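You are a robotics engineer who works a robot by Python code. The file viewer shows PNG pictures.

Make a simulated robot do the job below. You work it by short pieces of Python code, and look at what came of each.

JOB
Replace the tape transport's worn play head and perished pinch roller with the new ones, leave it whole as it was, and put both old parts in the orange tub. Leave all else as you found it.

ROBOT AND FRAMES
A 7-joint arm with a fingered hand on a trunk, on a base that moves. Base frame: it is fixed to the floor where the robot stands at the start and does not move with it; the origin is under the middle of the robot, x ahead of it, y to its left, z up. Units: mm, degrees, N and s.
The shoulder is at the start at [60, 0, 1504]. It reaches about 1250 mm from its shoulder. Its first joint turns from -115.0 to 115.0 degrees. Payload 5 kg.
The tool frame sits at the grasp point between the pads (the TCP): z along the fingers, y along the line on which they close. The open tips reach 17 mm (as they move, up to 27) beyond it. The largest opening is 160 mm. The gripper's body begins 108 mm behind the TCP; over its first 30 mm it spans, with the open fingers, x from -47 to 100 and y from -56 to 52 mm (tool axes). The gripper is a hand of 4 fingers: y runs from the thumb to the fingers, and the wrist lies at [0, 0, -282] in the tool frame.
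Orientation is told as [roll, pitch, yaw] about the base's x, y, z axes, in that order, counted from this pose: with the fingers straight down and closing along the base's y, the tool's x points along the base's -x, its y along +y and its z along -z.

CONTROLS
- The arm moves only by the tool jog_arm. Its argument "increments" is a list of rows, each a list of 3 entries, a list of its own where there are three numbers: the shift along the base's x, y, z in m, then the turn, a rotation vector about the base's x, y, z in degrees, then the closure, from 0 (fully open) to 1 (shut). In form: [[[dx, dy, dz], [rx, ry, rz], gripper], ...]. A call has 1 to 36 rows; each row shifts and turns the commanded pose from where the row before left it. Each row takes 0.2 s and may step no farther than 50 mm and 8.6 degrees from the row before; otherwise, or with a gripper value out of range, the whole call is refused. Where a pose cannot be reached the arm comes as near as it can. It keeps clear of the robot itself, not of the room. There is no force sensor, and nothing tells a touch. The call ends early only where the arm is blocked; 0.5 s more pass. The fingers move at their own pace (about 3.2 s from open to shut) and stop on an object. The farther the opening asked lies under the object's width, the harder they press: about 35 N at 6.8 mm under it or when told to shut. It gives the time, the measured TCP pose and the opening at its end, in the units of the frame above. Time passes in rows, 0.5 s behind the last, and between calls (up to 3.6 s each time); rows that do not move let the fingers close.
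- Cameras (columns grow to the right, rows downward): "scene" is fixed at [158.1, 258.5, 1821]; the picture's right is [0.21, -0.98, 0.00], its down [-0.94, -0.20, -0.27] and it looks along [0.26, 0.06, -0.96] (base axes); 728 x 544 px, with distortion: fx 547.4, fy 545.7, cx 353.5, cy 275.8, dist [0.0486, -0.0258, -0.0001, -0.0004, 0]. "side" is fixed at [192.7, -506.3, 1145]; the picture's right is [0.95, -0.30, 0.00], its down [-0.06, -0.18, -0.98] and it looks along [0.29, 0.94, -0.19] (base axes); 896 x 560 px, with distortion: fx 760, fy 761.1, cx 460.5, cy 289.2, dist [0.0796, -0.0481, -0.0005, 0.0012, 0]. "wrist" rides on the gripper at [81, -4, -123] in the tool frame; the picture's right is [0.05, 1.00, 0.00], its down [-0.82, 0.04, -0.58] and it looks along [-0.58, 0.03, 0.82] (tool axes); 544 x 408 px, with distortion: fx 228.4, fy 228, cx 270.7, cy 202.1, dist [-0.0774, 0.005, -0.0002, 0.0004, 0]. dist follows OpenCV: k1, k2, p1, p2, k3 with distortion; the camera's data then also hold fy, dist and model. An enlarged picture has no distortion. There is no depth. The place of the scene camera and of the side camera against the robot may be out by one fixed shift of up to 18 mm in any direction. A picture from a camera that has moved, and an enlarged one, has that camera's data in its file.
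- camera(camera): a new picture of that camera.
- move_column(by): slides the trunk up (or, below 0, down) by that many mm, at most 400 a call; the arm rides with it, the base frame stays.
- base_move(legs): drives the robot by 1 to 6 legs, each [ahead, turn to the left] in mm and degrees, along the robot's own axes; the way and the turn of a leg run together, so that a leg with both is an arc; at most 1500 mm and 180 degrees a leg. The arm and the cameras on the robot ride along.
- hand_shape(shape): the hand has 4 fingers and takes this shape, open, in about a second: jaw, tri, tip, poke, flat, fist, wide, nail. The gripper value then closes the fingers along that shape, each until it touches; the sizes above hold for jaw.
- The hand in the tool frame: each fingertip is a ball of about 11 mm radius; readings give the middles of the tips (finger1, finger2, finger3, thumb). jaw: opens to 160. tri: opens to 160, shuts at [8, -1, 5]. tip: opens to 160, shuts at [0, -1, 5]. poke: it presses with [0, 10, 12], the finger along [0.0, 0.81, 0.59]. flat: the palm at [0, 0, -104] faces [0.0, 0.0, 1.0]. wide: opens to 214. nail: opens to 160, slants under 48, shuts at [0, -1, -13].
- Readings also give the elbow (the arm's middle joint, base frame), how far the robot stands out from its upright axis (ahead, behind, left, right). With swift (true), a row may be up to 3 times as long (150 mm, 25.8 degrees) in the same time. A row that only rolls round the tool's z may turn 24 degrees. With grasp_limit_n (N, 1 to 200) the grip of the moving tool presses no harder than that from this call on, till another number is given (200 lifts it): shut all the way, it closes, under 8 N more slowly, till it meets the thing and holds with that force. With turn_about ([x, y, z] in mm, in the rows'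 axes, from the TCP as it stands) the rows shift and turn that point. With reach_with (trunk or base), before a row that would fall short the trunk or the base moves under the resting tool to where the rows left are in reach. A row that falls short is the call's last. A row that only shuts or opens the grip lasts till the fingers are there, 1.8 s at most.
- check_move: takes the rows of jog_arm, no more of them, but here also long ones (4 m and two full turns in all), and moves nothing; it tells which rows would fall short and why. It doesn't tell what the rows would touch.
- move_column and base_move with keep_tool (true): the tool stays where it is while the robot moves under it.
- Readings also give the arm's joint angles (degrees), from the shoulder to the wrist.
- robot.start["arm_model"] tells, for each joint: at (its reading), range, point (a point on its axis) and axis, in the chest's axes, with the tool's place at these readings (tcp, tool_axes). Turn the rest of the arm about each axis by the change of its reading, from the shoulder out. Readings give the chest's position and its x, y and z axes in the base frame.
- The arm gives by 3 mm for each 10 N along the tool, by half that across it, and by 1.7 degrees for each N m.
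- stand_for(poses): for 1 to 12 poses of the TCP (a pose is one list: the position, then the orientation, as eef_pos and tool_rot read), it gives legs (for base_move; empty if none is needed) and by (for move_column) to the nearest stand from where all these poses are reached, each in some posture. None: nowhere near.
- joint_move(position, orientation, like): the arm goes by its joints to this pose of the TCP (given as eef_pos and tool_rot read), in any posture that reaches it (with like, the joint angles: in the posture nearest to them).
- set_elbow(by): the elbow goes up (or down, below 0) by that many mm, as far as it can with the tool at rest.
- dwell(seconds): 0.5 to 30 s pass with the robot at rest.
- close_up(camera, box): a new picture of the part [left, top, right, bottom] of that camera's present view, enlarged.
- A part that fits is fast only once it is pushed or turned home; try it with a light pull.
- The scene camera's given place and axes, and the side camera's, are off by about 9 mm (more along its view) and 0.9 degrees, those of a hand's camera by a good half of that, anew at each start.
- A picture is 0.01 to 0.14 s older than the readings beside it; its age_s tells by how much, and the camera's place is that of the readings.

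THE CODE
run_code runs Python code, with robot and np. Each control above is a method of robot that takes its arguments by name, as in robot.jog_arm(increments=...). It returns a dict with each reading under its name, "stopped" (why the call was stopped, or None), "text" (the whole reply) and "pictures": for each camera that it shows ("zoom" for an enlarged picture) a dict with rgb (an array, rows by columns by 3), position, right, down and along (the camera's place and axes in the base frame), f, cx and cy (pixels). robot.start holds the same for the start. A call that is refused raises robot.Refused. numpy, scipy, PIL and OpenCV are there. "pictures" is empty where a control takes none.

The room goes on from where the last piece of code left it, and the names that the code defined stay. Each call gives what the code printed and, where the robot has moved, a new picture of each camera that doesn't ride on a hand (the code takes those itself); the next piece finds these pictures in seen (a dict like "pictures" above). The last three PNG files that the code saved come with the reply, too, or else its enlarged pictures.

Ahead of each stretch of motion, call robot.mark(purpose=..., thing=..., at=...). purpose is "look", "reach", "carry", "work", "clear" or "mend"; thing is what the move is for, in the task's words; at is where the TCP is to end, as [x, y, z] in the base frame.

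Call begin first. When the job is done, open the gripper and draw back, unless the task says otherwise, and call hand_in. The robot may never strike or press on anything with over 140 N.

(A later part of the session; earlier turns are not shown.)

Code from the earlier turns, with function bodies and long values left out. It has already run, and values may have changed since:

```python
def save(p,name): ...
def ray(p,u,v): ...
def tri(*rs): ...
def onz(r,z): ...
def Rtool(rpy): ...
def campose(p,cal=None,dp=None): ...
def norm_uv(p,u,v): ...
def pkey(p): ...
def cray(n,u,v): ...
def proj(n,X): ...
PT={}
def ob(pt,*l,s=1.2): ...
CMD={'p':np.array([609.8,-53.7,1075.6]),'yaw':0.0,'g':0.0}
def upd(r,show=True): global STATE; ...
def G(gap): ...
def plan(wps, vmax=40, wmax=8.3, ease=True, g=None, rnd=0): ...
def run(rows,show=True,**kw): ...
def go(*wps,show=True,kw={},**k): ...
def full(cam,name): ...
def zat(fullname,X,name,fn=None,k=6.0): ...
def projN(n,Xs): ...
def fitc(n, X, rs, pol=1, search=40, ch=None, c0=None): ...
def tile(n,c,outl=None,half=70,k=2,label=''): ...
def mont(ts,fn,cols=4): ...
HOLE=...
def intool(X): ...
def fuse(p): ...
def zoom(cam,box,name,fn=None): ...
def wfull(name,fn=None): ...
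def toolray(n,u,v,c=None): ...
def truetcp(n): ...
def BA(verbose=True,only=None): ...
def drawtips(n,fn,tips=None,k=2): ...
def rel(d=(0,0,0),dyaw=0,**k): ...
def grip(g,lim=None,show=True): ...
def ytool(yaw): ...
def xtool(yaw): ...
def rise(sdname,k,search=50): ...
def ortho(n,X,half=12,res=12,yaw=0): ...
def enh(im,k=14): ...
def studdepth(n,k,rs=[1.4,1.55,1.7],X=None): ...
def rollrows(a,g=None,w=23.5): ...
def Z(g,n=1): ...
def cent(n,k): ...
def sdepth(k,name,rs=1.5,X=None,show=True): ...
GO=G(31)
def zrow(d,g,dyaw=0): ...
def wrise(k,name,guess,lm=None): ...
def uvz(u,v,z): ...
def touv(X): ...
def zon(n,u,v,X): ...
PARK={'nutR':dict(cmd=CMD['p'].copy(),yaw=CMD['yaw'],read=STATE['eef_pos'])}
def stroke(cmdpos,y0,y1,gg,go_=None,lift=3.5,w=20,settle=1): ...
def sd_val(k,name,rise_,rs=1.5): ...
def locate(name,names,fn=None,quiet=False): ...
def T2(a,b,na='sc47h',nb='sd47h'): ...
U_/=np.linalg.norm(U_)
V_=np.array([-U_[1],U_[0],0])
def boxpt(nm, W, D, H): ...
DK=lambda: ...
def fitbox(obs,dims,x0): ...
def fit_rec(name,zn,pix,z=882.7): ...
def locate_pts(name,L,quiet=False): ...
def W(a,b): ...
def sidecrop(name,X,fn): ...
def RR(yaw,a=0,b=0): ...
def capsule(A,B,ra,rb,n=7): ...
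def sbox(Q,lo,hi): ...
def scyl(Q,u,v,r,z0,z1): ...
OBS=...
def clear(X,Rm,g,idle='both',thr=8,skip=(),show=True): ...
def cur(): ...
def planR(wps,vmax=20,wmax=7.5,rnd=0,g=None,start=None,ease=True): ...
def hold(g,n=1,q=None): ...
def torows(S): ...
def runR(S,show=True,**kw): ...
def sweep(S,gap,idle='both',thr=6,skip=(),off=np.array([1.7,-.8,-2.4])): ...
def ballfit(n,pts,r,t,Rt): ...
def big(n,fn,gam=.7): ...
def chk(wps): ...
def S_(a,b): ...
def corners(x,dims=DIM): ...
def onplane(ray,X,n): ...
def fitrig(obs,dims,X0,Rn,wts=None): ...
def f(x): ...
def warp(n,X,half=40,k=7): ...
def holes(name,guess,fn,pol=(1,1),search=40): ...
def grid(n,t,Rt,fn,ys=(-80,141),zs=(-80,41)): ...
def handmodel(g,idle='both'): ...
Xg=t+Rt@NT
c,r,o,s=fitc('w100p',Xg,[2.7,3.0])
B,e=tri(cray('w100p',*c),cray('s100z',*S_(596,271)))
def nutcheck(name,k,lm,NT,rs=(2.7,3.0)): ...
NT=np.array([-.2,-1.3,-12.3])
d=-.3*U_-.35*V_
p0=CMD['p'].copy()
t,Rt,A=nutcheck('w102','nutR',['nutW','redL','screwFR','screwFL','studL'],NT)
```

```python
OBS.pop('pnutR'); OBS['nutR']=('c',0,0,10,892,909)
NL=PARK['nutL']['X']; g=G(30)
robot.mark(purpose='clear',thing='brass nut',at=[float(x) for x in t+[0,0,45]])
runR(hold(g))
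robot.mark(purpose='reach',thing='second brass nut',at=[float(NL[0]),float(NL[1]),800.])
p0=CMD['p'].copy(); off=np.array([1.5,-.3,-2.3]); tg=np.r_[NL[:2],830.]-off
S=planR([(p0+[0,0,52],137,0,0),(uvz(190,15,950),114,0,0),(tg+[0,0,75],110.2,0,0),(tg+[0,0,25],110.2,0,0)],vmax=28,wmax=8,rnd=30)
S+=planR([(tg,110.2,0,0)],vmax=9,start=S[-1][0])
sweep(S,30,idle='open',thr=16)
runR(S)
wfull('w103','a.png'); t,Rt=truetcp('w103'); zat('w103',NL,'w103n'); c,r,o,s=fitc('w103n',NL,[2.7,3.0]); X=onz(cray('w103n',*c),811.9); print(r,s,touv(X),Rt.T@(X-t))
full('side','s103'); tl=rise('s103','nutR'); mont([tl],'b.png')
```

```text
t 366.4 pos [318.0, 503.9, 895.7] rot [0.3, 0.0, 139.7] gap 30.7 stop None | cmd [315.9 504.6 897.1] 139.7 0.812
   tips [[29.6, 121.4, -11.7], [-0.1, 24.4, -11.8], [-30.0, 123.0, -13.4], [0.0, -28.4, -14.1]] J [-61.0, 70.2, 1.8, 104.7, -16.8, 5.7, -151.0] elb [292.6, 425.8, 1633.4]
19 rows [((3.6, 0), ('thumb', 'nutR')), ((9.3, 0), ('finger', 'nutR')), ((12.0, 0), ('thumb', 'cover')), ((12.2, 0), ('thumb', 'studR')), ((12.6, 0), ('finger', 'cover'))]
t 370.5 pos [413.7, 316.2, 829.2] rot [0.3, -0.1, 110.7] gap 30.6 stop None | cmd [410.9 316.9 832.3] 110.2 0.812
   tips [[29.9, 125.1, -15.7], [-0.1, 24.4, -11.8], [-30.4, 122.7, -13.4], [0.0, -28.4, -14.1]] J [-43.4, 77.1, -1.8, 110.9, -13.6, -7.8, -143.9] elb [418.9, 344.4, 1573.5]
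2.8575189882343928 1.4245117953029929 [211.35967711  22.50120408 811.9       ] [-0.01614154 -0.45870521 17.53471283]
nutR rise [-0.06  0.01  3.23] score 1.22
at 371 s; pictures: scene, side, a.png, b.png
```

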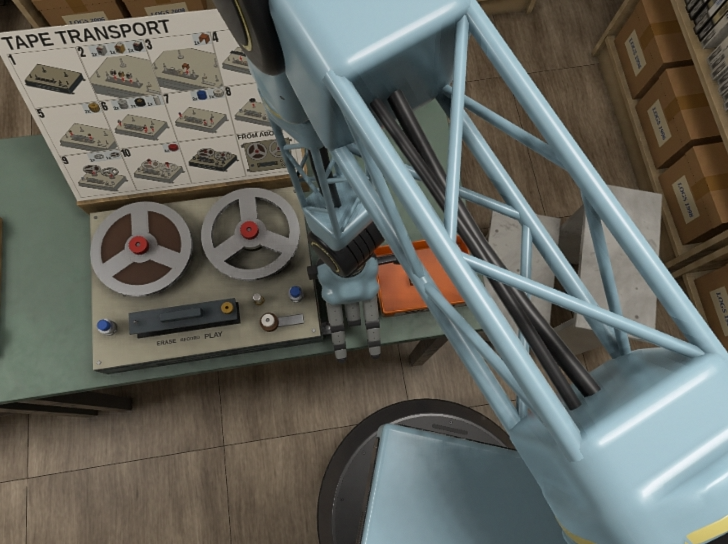

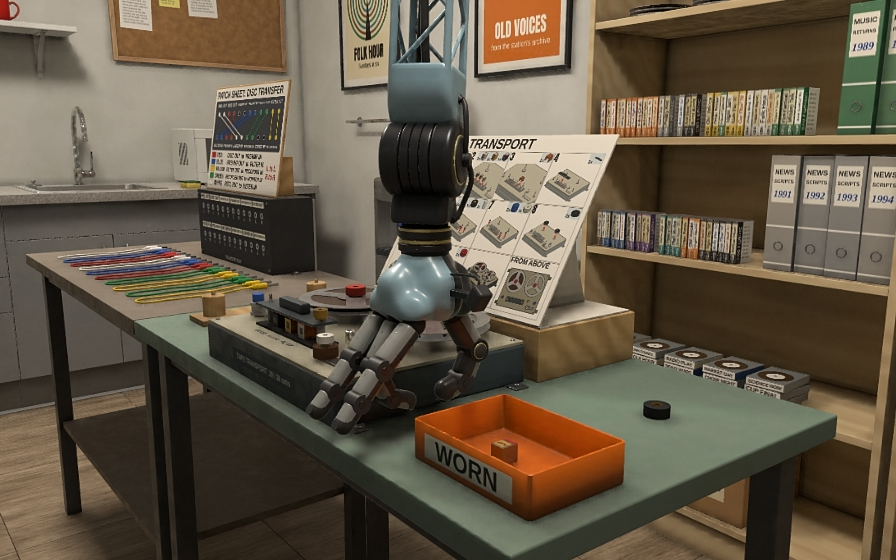

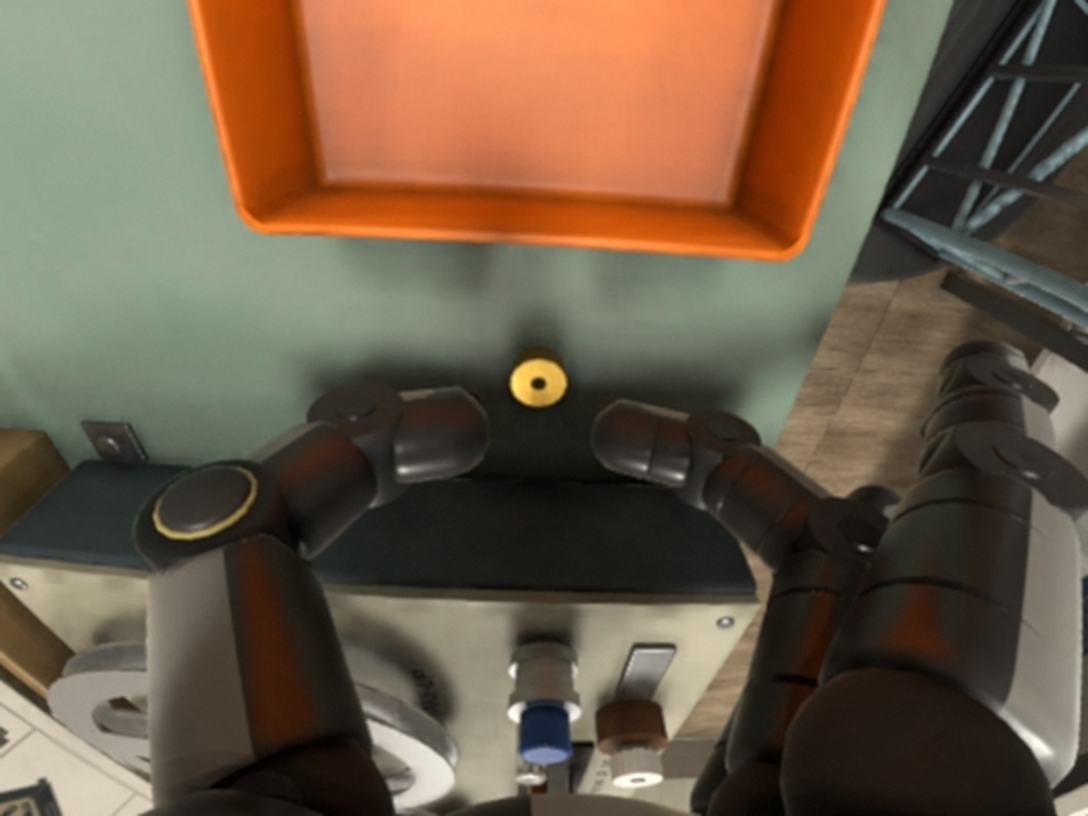

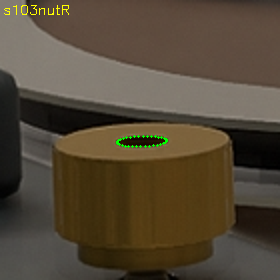

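```python
d=np.r_[(X-t+Rt@[0,.6,0])[:2],802.6-CMD['p'][2]]
S=planR([(CMD['p']+d,110.2,0,0)],vmax=9)
S+=hold(CMD['g'],1,S[-1][0])+hold(1.0,1,S[-1][0])
runR(S,grasp_limit_n=5)
robot.mark(purpose='carry',thing='second brass nut',at=[float(PT['nutL'][0]),float(PT['nutL'][1]),896.])
q=cur(); runR([(q+[0,0,z,0,0,0],1.0) for z in(5,13,21)])
wfull('w104'); zoom('wrist',[205,160,345,255],'w104p'); big('w104p','a.png'); sidecrop('s104',NL+[0,0,20],'b.png')
```

```text
t 373.5 pos [410.8, 316.5, 801.0] rot [0.4, 0.1, 110.8] gap 15.1 stop None | cmd [410.7 316.8 802.6] 110.2 1.0
   tips [[30.1, 113.1, -5.8], [-1.0, 16.8, -11.9], [-29.7, 111.3, -3.7], [0.3, -22.6, -14.5]] J [-43.6, 80.5, -2.0, 108.0, -14.1, -8.4, -143.2] elb [422.8, 344.9, 1543.2]
t 374.6 pos [413.0, 317.0, 819.9] rot [0.2, 0.0, 110.8] gap 14.7 stop None | cmd [410.7 316.8 823.6] 110.2 1.0
   tips [[30.4, 99.9, 2.4], [-1.0, 16.8, -11.9], [-30.4, 111.0, -3.8], [0.3, -22.6, -14.5]] J [-43.7, 78.2, -2.0, 110.0, -14.5, -8.2, -142.8] elb [420.5, 341.3, 1564.3]
at 375 s; pictures: scene, side, a.png, b.png
```

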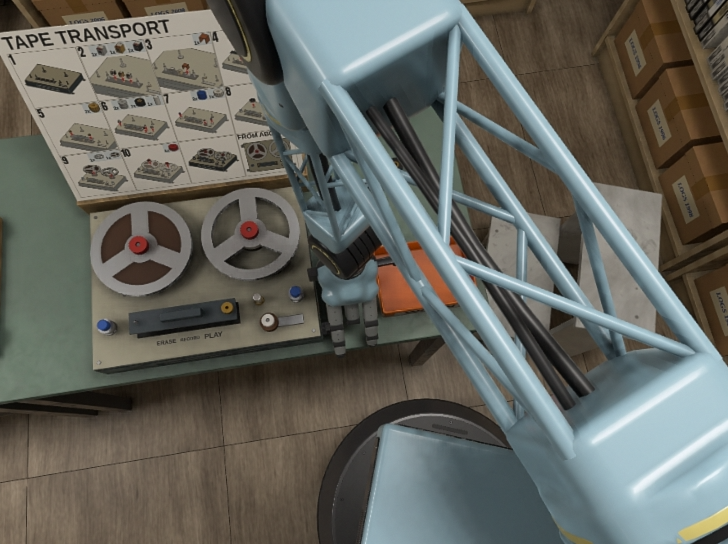

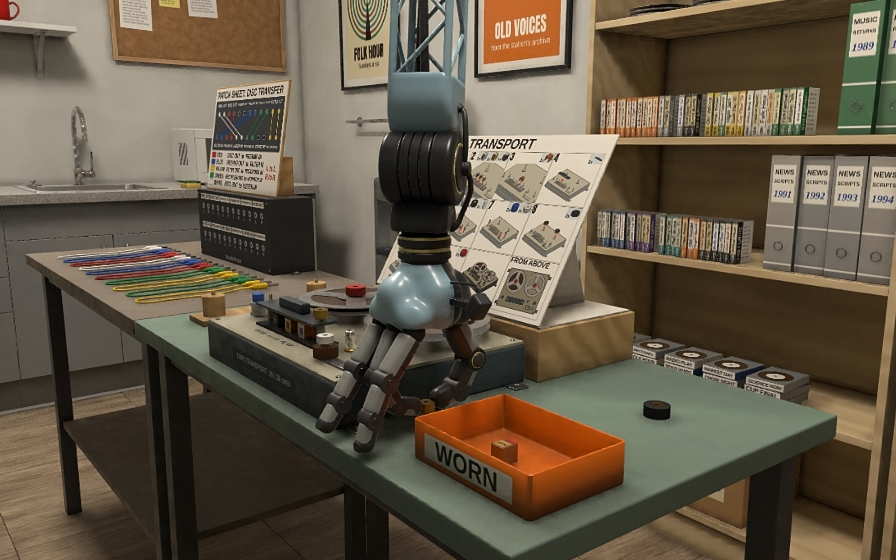

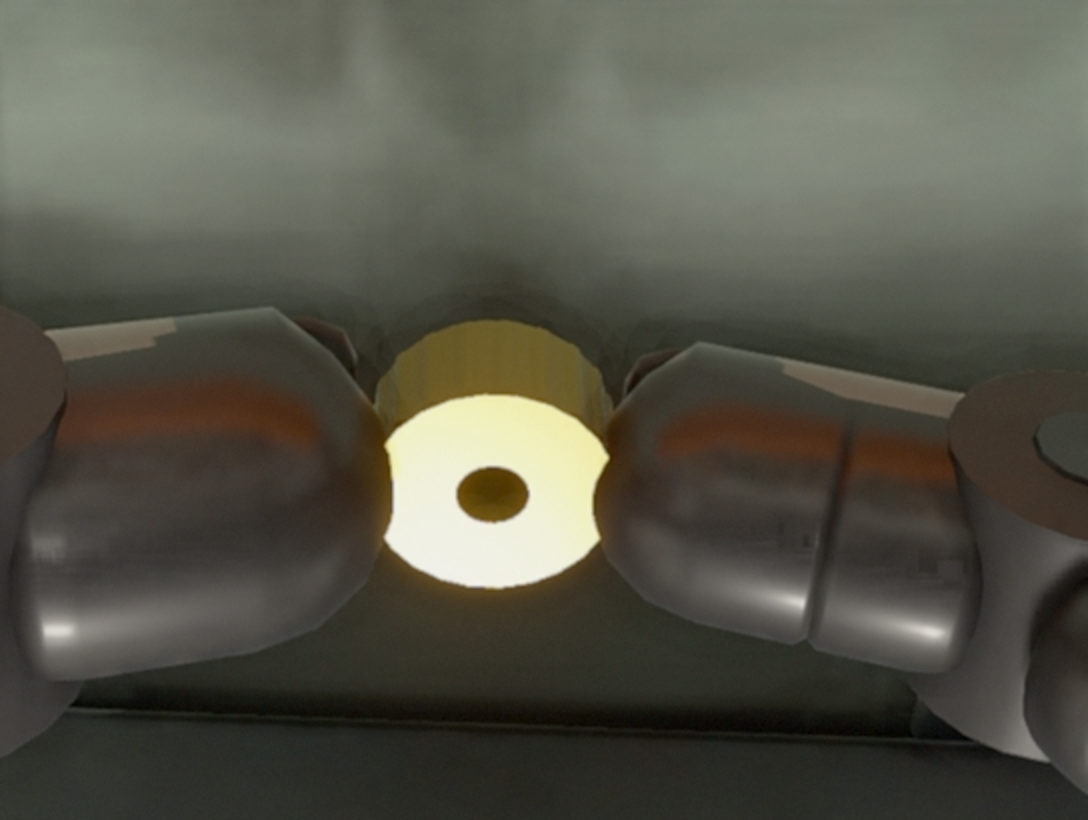

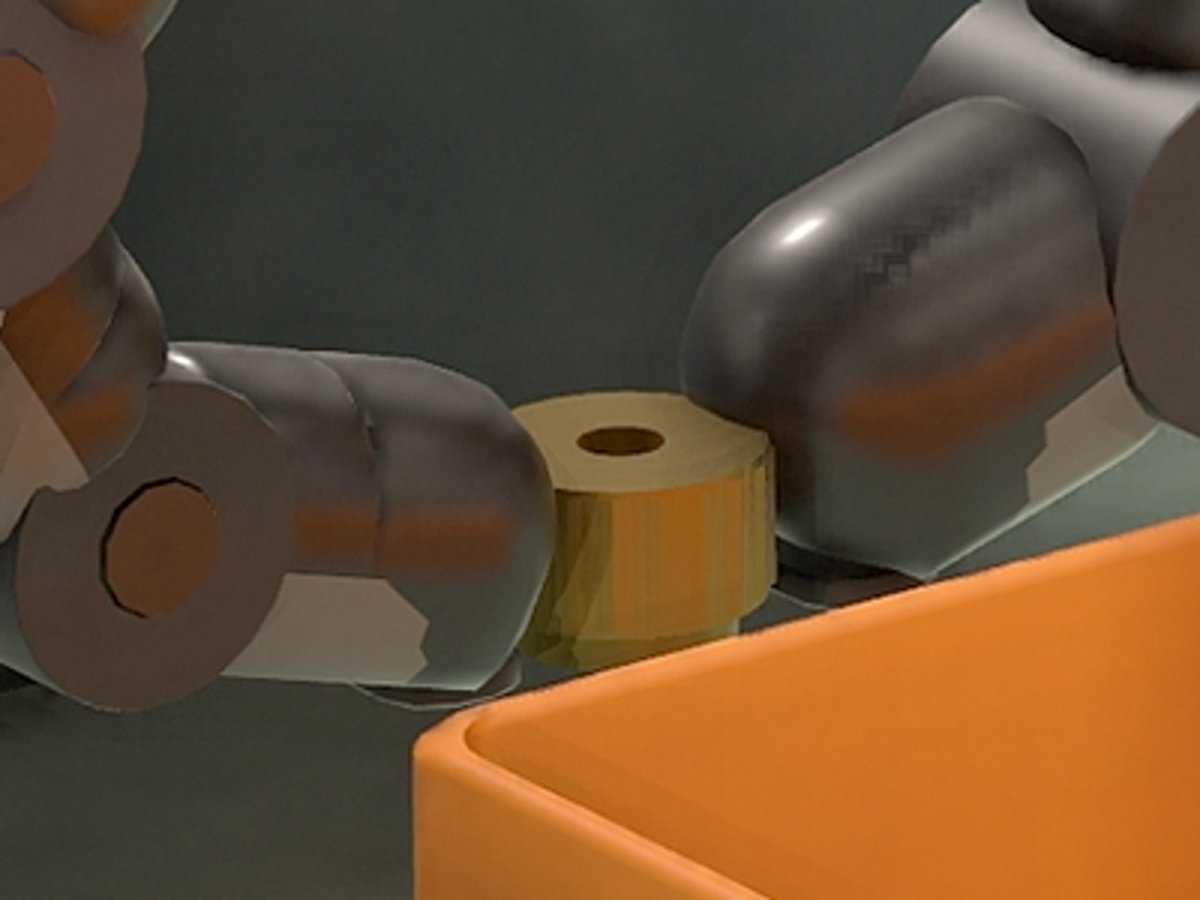

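```python
OBS.pop('pnutL')
y1=115.; off=np.array([1.7,-.6,-2.3]); NT=np.array([0,-1.1,-12.2]); tg=np.r_[(PT['nutL']-RR(y1)@NT)[:2],911.]-off
clear(np.r_[PT['nutL'][:2],896],RR(y1),30,thr=10,skip=('studL','cover','postL'))
p0=CMD['p'].copy()
S=planR([(p0+[0,0,80],110.2,0,0),(uvz(195,18,955),111,0,0),(uvz(-140,0,958),114,0,0),(tg+[0,0,24],y1-.3,0,0)],vmax=30,wmax=8.4,rnd=30)
S+=planR([(tg,y1-.3,0,0)],vmax=8,start=S[-1][0])
sweep(S,19,thr=15)
r=robot.check_move(increments=torows(S)); assert 'every row is in reach' in r['text'], r['text']
runR(S)
t,Rt,A=nutcheck('w105','nutL',['nutW','redL','redR','screwFR','screwFL'],NT); big('w105p','a.png'); sidecrop('s105',PT['nutL']+[0,0,6],'b.png')
```

```text
[(7.2, 'thumb', 'reelL')]
24 rows [((12.9, 23), ('thumb', 'studL')), ((13.7, 23), ('finger', 'studL'))]
t 379.9 pos [262.5, 653.5, 912.0] rot [-0.1, 0.2, 115.0] gap 14.6 stop None | cmd [262.  653.3 913.3] 114.7 1.0
   tips [[29.5, 99.4, 1.7], [0.8, 16.4, -12.3], [-30.4, 111.0, -3.8], [0.3, -22.6, -14.5]] J [-71.4, 72.5, 1.4, 88.0, -4.4, 19.7, -128.8] elb [212.3, 465.5, 1612.1]
w105 true [264.31 653.48 912.65] uv [-156.51   -0.24] rpy [ -0.08   0.14 115.03] sd [0.49 0.59 0.66] true-cmd [ 2.32  0.18 -0.65] used ['redL'] res [-0.1 -0. ]
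   nut [-0.44  0.83 19.22] in tool [  0.1   -1.08 -12.2 ] r 2.81 1.72
at 380 s; pictures: scene, side, a.png, b.png
```

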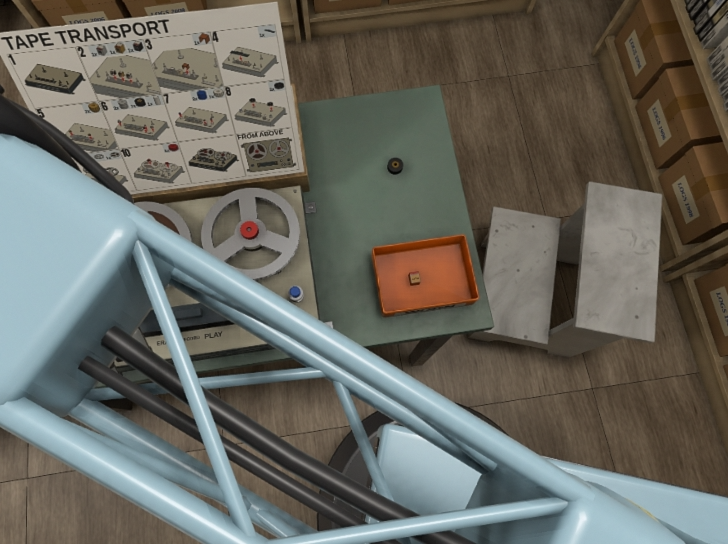

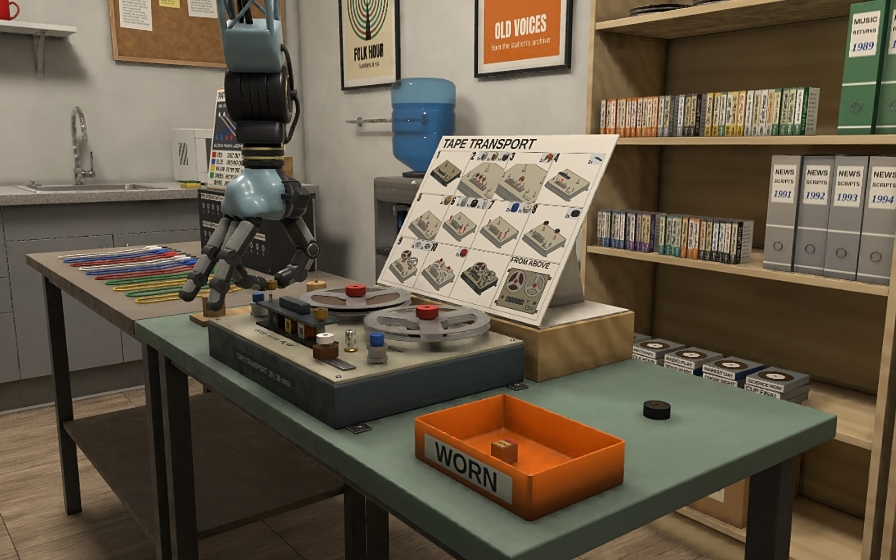

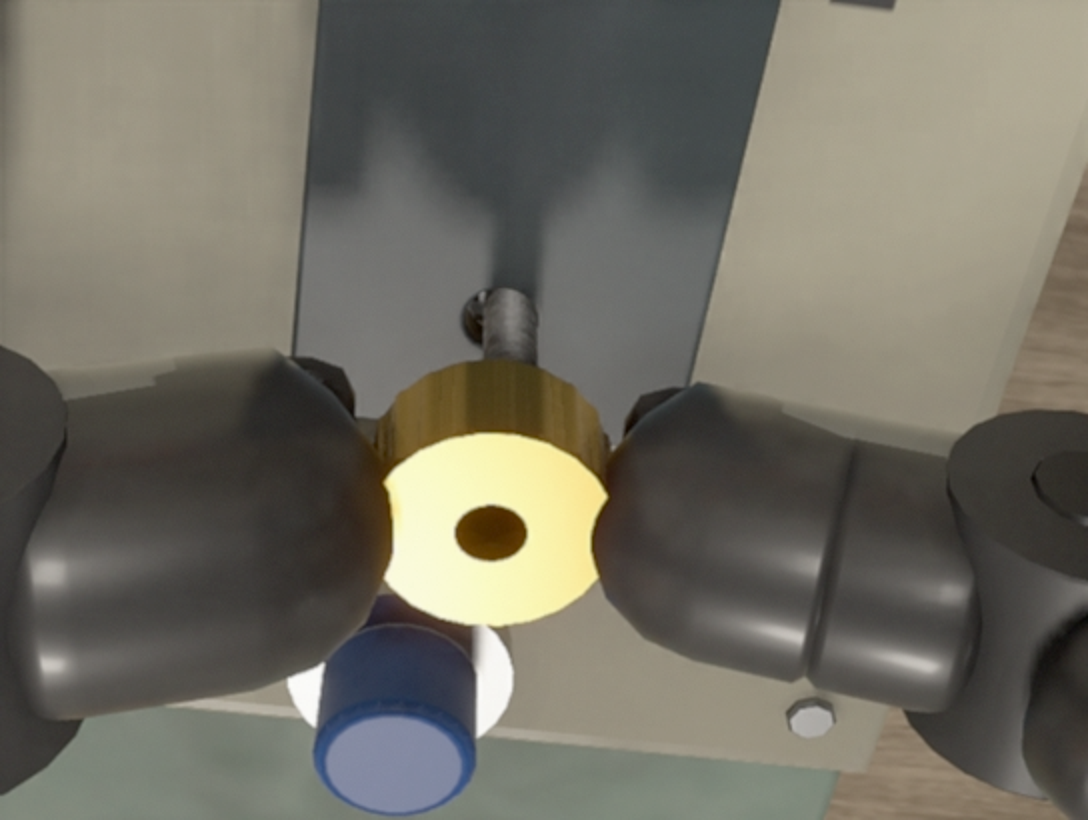

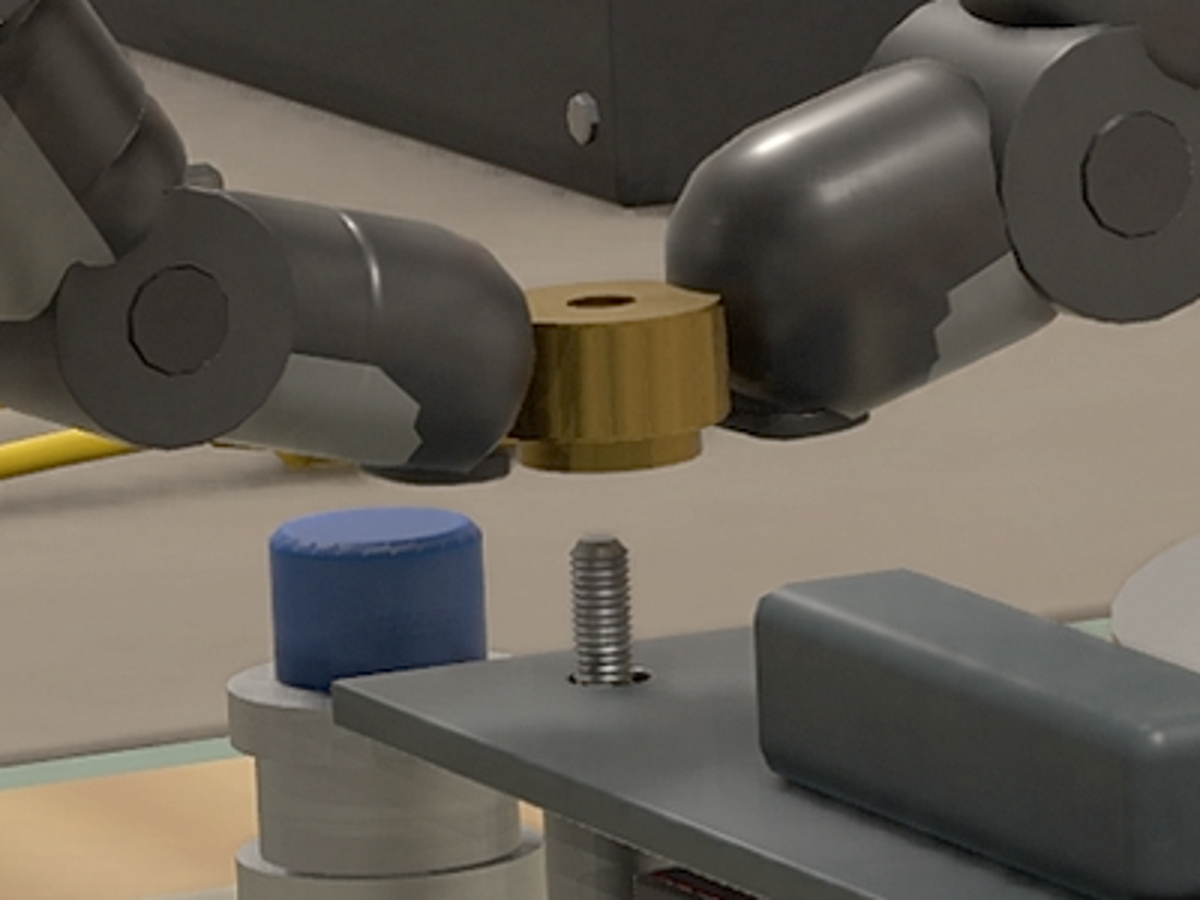

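```python
L=[('w105p',W(511,315),np.r_[PT['studL'][:2],892.2]),('w105p',W(812,716),PT['screwFL'])]
c,r,o,s=fitc('w105redL',PT['redL'],HOLE['redL'],search=28); L.append(('w105redL',c,PT['redL']))
t,Rt=locate_pts('w105',L)
c,r,o,s=fitc('w105p',t+Rt@NT,[2.7,3.0]); A=onplane(cray('w105p',*c),t+Rt@NT,Rt[:,2]); print(touv(A)-touv(PT['nutL']))
B,e=tri(cray('w105p',*c),cray('s105z',*S_(601,301))); print(touv(B)-touv(PT['nutL']),e)
print('stud top by side',touv(zon('s105z',*S_(599,538),PT['studL']))-touv(PT['studL']),'boss',touv(zon('s105z',*S_(609,453),B))-touv(PT['nutL']))
```

```text
w105 true [264.89 653.96 911.85] uv [-156.76    0.47] true-cmd [ 2.9   0.66 -1.45] res [-0.1 -1.4 -0.4  0.4 -0.1  0.6]
[-0.68608945  1.53680643 18.42224776]
[-0.48085278  1.50239838 18.75331468] [0.08056850781921976, 0.08056850781920773]
stud top by side [ 0.03324911  0.0746031  -0.01983176] boss [-0.47347767  1.51890366  5.98525502]
at 380 s; pictures: none, as the robot has not moved
```

```python
d=.5*U_-1.55*V_; p0=CMD['p'].copy()
runR(planR([(p0+d+[0,0,-4.2],CMD['yaw'],0,0)],vmax=3))
wfull('w106'); zoom('wrist',[205,150,345,255],'w106p'); big('w106p','a.png'); sidecrop('s106',PT['nutL']+[0,0,6],'b.png')
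```

```text
t 380.7 pos [263.6, 654.0, 908.2] rot [0.4, 0.1, 115.0] gap 14.6 stop None | cmd [260.7 652.3 909.1] 114.7 1.0
   tips [[29.5, 99.4, 1.7], [0.8, 16.4, -12.3], [-30.4, 111.0, -3.8], [0.3, -22.6, -14.5]] J [-70.9, 72.9, 1.9, 87.6, -4.5, 19.9, -129.0] elb [217.1, 466.1, 1613.9]
at 381 s; pictures: scene, side, a.png, b.png
```

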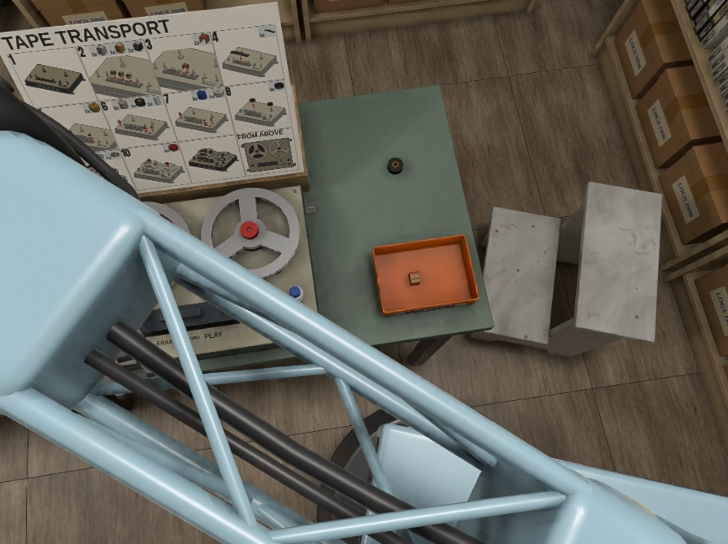

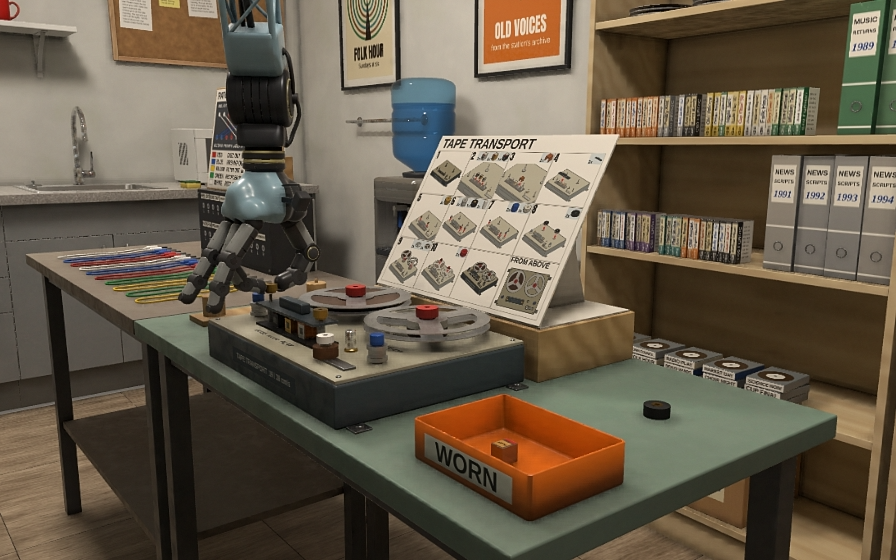

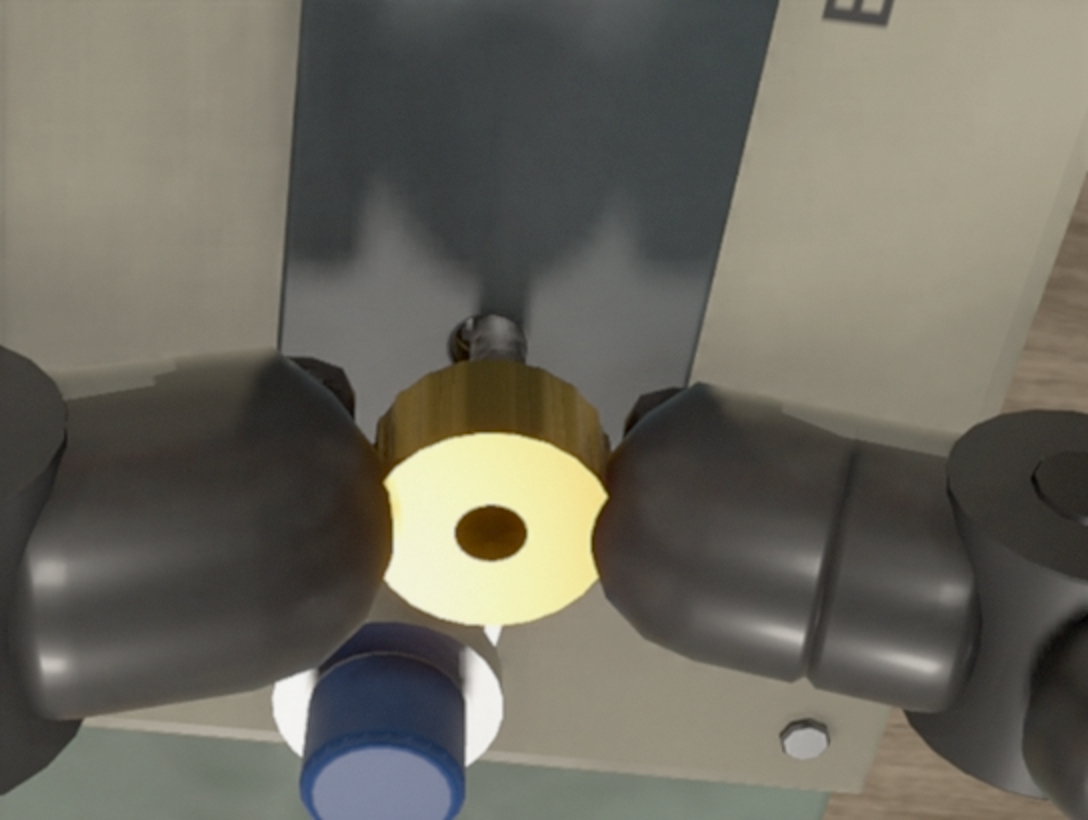

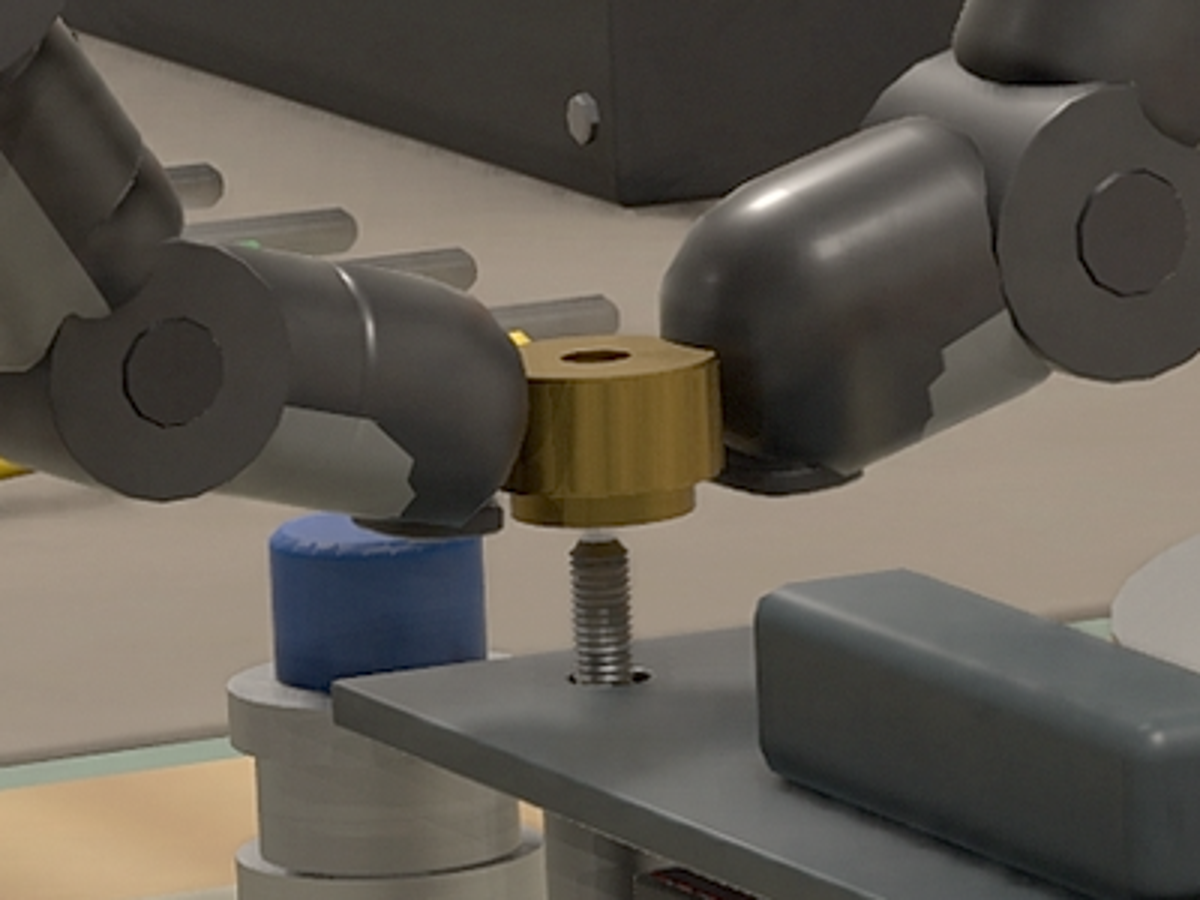

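```python
L=[('w106p',W(498,342),np.r_[PT['studL'][:2],892.2]),('w106p',W(805,737),PT['screwFL'])]
zat('w106',PT['redL'],'w106redL'); c,r,o,s=fitc('w106redL',PT['redL'],HOLE['redL'],search=28); L.append(('w106redL',c,PT['redL']))
t,Rt=locate_pts('w106',L)
c,r,o,s=fitc('w106p',t+Rt@NT,[2.7,3.0]); B,e=tri(cray('w106p',*c),cray('s106z',*S_(595,356))); dd=touv(B)-touv(PT['nutL']); print(dd,e)
print('boss',touv(zon('s106z',*S_(603,510),B))-touv(PT['nutL']))
if np.hypot(*dd[:2])<1.0:
    robot.mark(purpose='work',thing='second brass nut',at=[float(PT['nutL'][0]),float(PT['nutL'][1]),896.])
    d=-dd[0]*U_-(dd[1]+.1)*V_; p0=CMD['p'].copy()
    runR(planR([(p0+d+[0,0,-1.2],CMD['yaw'],0,0),(p0+d+[0,0,-(dd[2]-3.2)-.6],CMD['yaw'],0,0)],vmax=2.8))
    wfull('w107'); zoom('wrist',[205,150,345,255],'w107p'); big('w107p','a.png'); sidecrop('s107',PT['nutL']+[0,0,6],'b.png')
```

```text
w106 true [264.05 653.4  907.48] uv [-156.53   -0.51] true-cmd [ 3.34  1.11 -1.62] res [ 0.1 -1.7 -0.2  0.4  0.   0.5]
[-0.31125934  0.64753865 14.26381341] [0.04629326014145347, 0.04629326014163397]
boss [-0.29483302  0.68435914  1.29986233]
t 382.3 pos [261.6, 651.7, 896.1] rot [0.4, 0.0, 115.0] gap 14.7 stop None | cmd [260.1 651.7 897.4] 114.7 1.0
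   tips [[29.5, 99.4, 1.7], [0.8, 16.4, -12.3], [-30.4, 111.0, -3.8], [0.3, -22.6, -14.5]] J [-70.9, 74.1, 2.0, 86.8, -4.7, 19.4, -128.8] elb [215.7, 465.3, 1598.4]
at 382 s; pictures: scene, side, a.png, b.png
```

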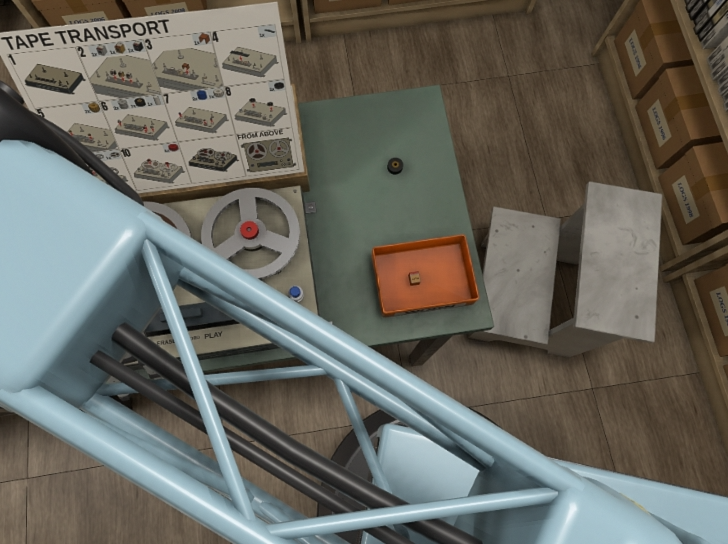

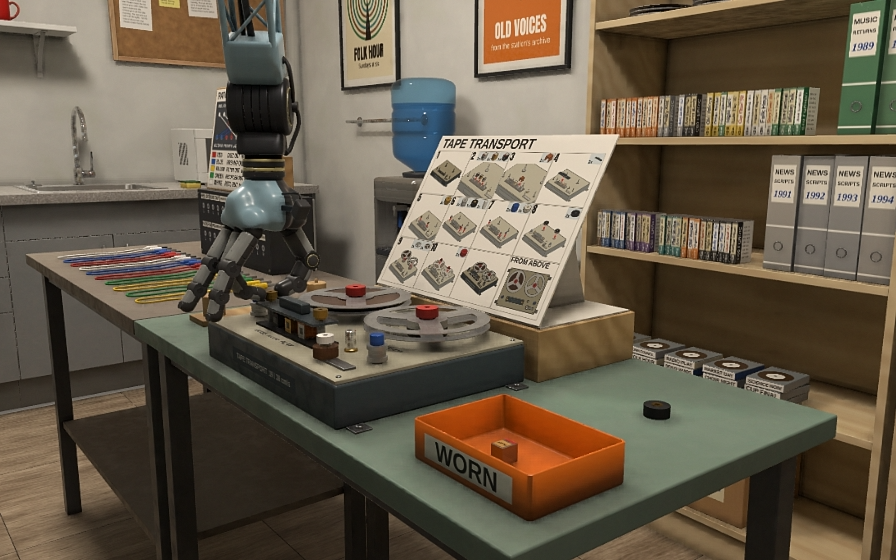

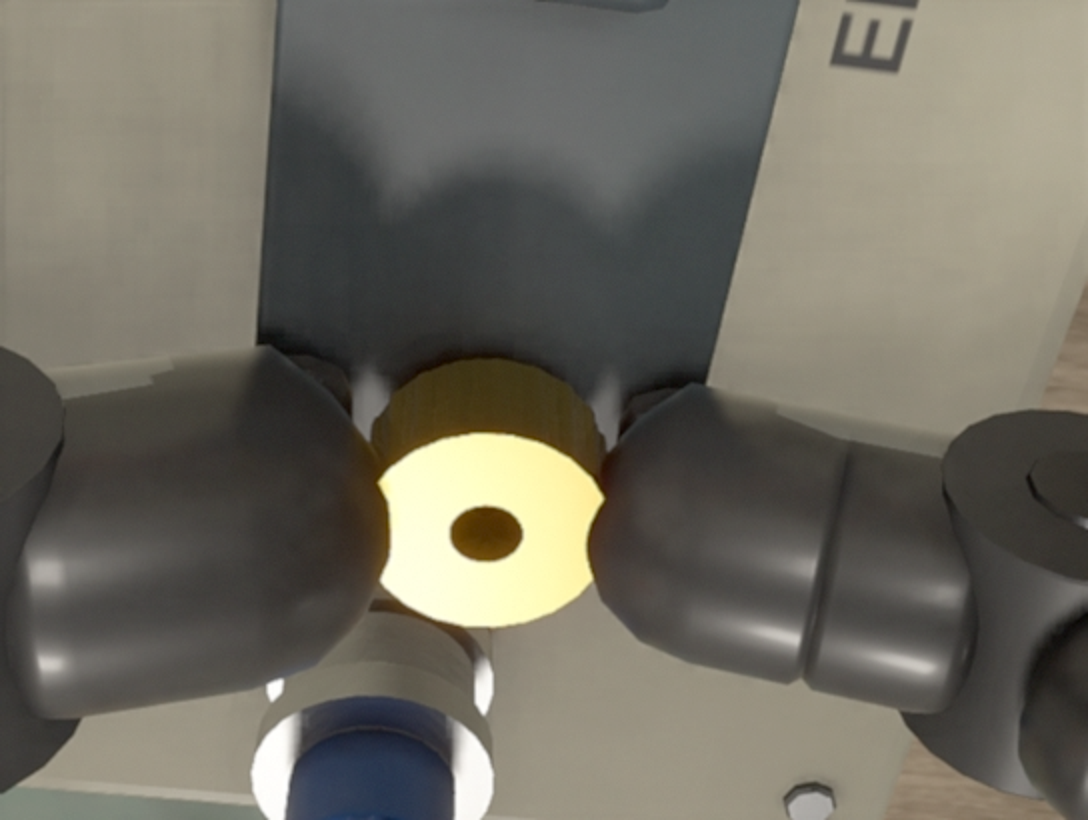

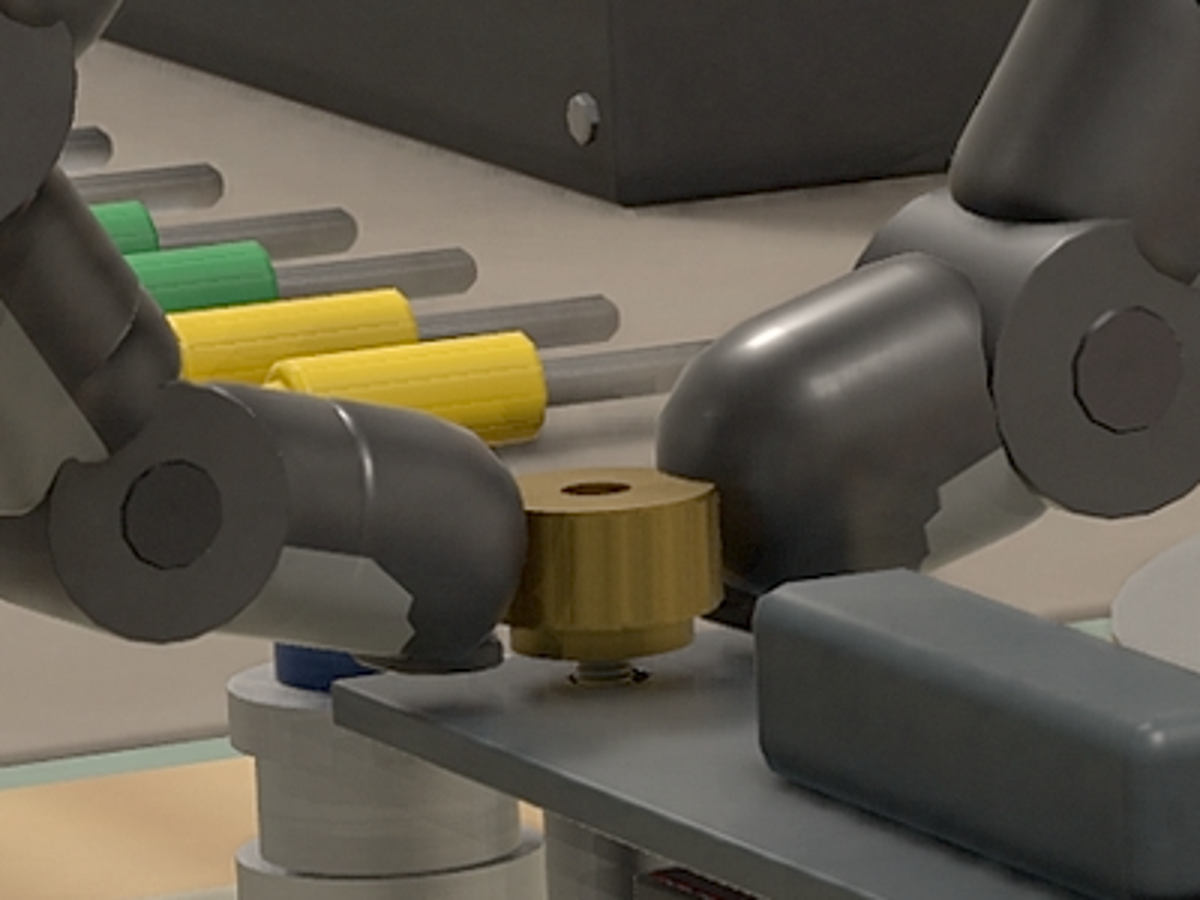

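```python
OBS['nutL']=('c',-155.8,0,10,892,909)
robot.mark(purpose='clear',thing='second brass nut',at=[float(x) for x in PT['nutL']+[0,0,40]])
g=G(30); p0=CMD['p'].copy()
S=hold(g)+planR([(p0+[0,0,22],116,0,0),(p0+[0,0,50],130,0,0)],vmax=16,rnd=8,g=g)
runR(S)
r=robot.hand_shape(shape='tip'); upd(r); CMD['g']=0
robot.mark(purpose='reach',thing='second brass nut',at=[float(PT['nutL'][0]),float(PT['nutL'][1]),913.5])
off=np.array([2.6,.4,-1.8]); tg=np.r_[PT['nutL'][:2],929.]-off
S=planR([(np.r_[tg[:2],CMD['p'][2]-2],160,0,0)],vmax=5,wmax=4.2,g=GO)
S+=planR([(tg,165,0,0)],vmax=3.5,wmax=2,g=GO,start=S[-1][0]); print(len(S))
clear(np.r_[PT['nutL'][:2],912],RR(165),20,thr=8,skip=('studL','nutL','cover','postL')); clear(np.r_[PT['nutL'][:2],912],RR(-127),20,thr=8,skip=('studL','nutL','cover','postL'))
runR(S,grasp_limit_n=20)
t,Rt=locate('w108',['nutW','redL','redR','screwFR','screwFL'],'c.png'); full('side','s108'); tl=rise('s108','nutL'); wfull('w108f','a.png')
tl2=sdepth('nutL','w108s',X=PT['nutL']+[0,0,3.15]); mont([tl,tl2],'b.png')
```

```text
t 385.1 pos [261.9, 651.5, 945.2] rot [0.2, 0.0, 130.2] gap 30.9 stop None | cmd [260.1 651.7 947.4] 130.0 0.812
   tips [[29.5, 124.3, -14.7], [-0.2, 25.9, -11.8], [-30.4, 121.6, -12.3], [0.0, -27.8, -13.7]] J [-69.5, 68.6, 3.8, 91.0, -9.7, 20.9, -139.9] elb [220.9, 453.2, 1646.8]
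t 386.0 pos [262.0, 651.6, 945.2] rot [0.2, 0.0, 130.1] gap 158.9 stop None | cmd [260.1 651.7 947.4] 130.0 0.812
   tips [[29.5, 124.3, -14.7], [-0.5, 87.7, 7.1], [-30.4, 121.6, -12.3], [0.2, -90.9, 4.3]] J [-69.5, 68.7, 3.8, 90.9, -9.6, 20.9, -139.9] elb [221.5, 449.2, 1642.5]
15
[]
[(5.7, 'idle-1', 'handle')]
t 389.4 pos [262.9, 652.5, 928.9] rot [0.4, 0.2, 164.9] gap 31.9 stop None | cmd [262.1 652.8 930.8] 165.0 0.806
   tips [[29.8, 125.3, -15.1], [0.4, 25.9, 6.3], [-29.6, 117.1, -7.5], [-0.3, -28.7, 3.3]] J [-61.8, 72.1, 14.5, 89.1, -36.6, 24.0, -154.1] elb [278.2, 438.2, 1618.7]
w108 true [264.05 653.48 928.32] uv [-156.6    -0.49] rpy [  0.31   0.13 164.93] sd [0.69 0.37 0.78] true-cmd [ 1.96  0.71 -2.48] used ['screwFL'] res [-0.2 -0.2]
nutL rise [-11.58   0.6  -10.51] score 0.47
w108s nutL stud depth 3.96 contrast 5.4 hole r 2.86
at 389 s; pictures: scene, side, c.png, a.png, b.png
```

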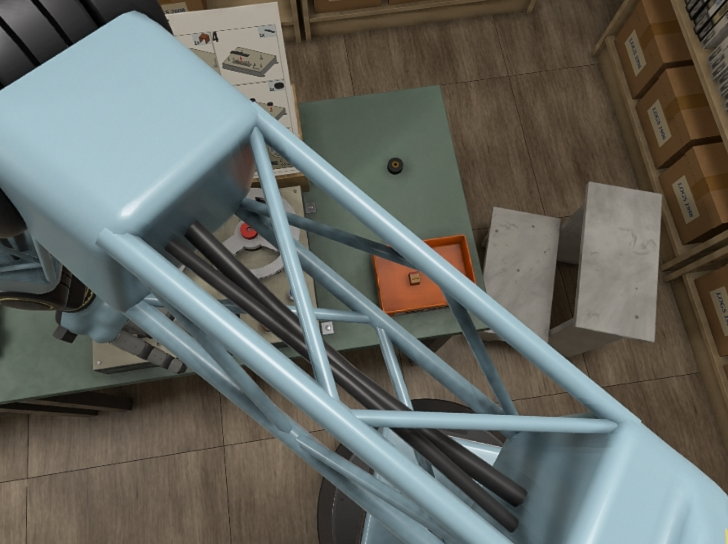

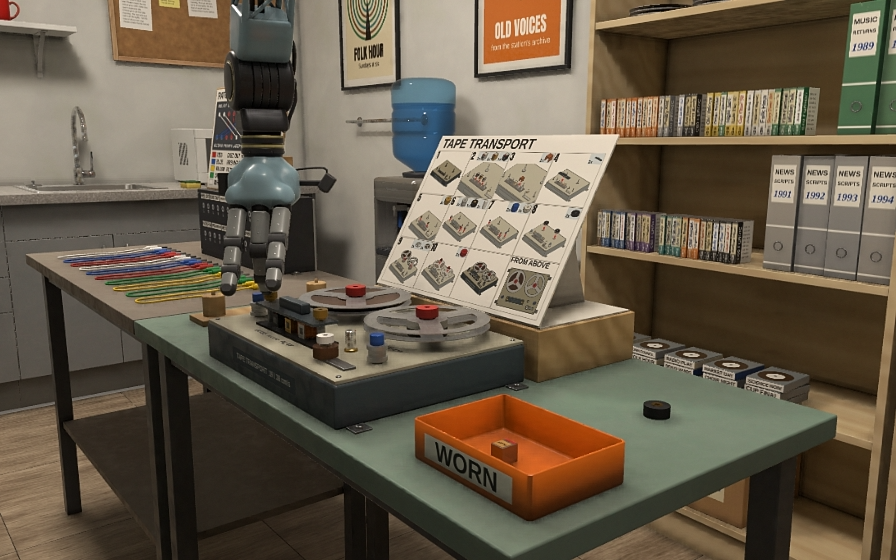

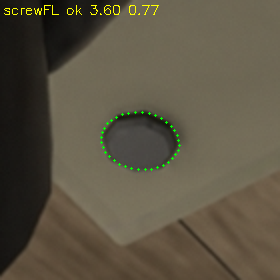

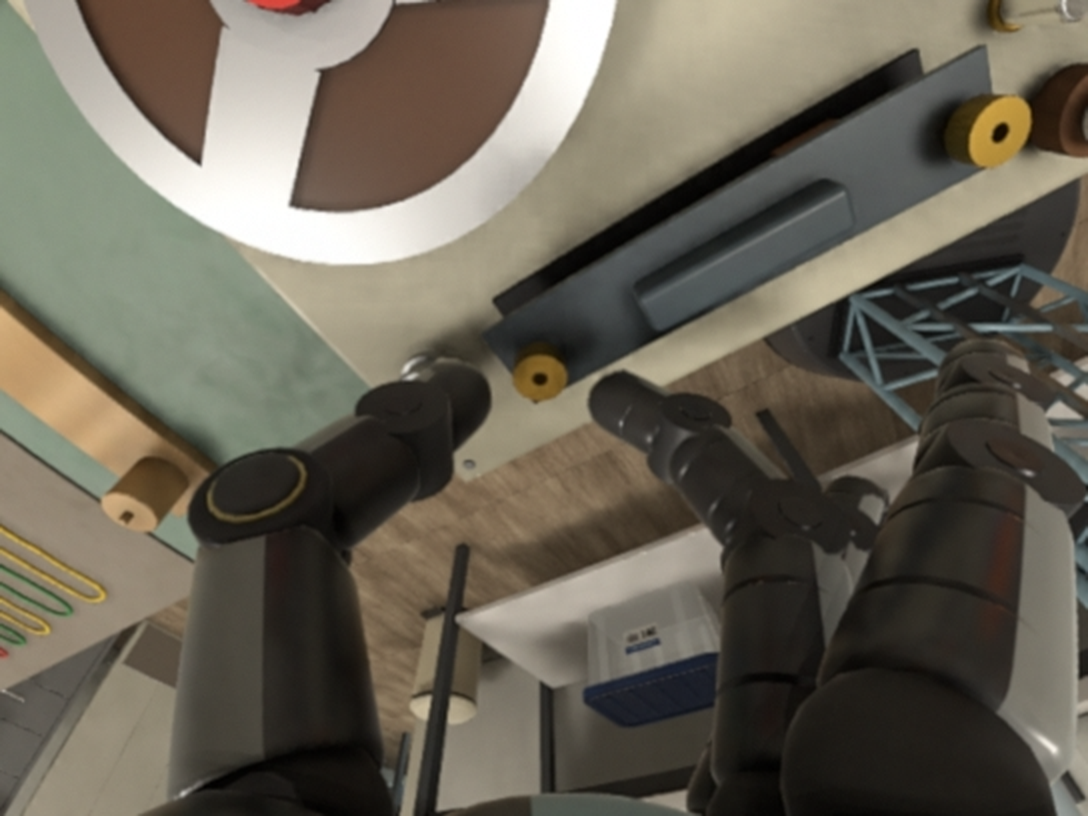

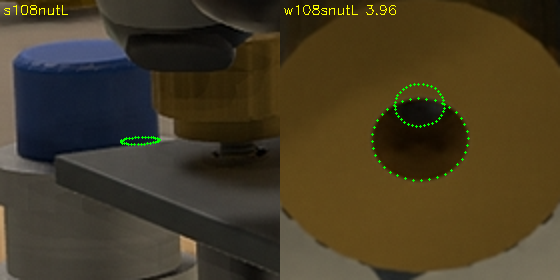

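```python
RISE={'nutR':3.2,'nutL':3.1}
def loc2(name,lm=('nutR','nutL','screwFL','screwFR','redL','redR','nutW'),skip=()):
    wfull(name); L=[]
    for k in lm:
        if k in skip: continue
        X=PT[k]+[0,0,RISE.get(k,0)]; u,v=proj(name,X)
        if not(8<u<536 and 8<v<400): continue
        n=name+k; zat(name,X,n); c,r,o,s=fitc(n,X,HOLE[k],search=30)
        if s>.62 and abs(r-np.mean(HOLE[k]))<.4: L.append((n,c,X))
    print('   used',[l[0][len(name):] for l in L],end=' ')
    return locate_pts(name,L)
t,Rt=loc2('w109'); print((Rt.T@(PT['nutL']+[0,0,3.1]-t)).round(2))
```

```text
used ['nutR', 'nutL', 'screwFL'] w109 true [264.22 653.36 928.7 ] uv [-156.43   -0.36] true-cmd [ 2.14  0.59 -2.1 ] res [ 0.3  0.4 -0.3 -0.4 -0.2 -0.4]
[ 0.44 -0.05 19.97]
at 389 s; pictures: 992_zoom.png, 993_zoom.png, 994_zoom.png
```

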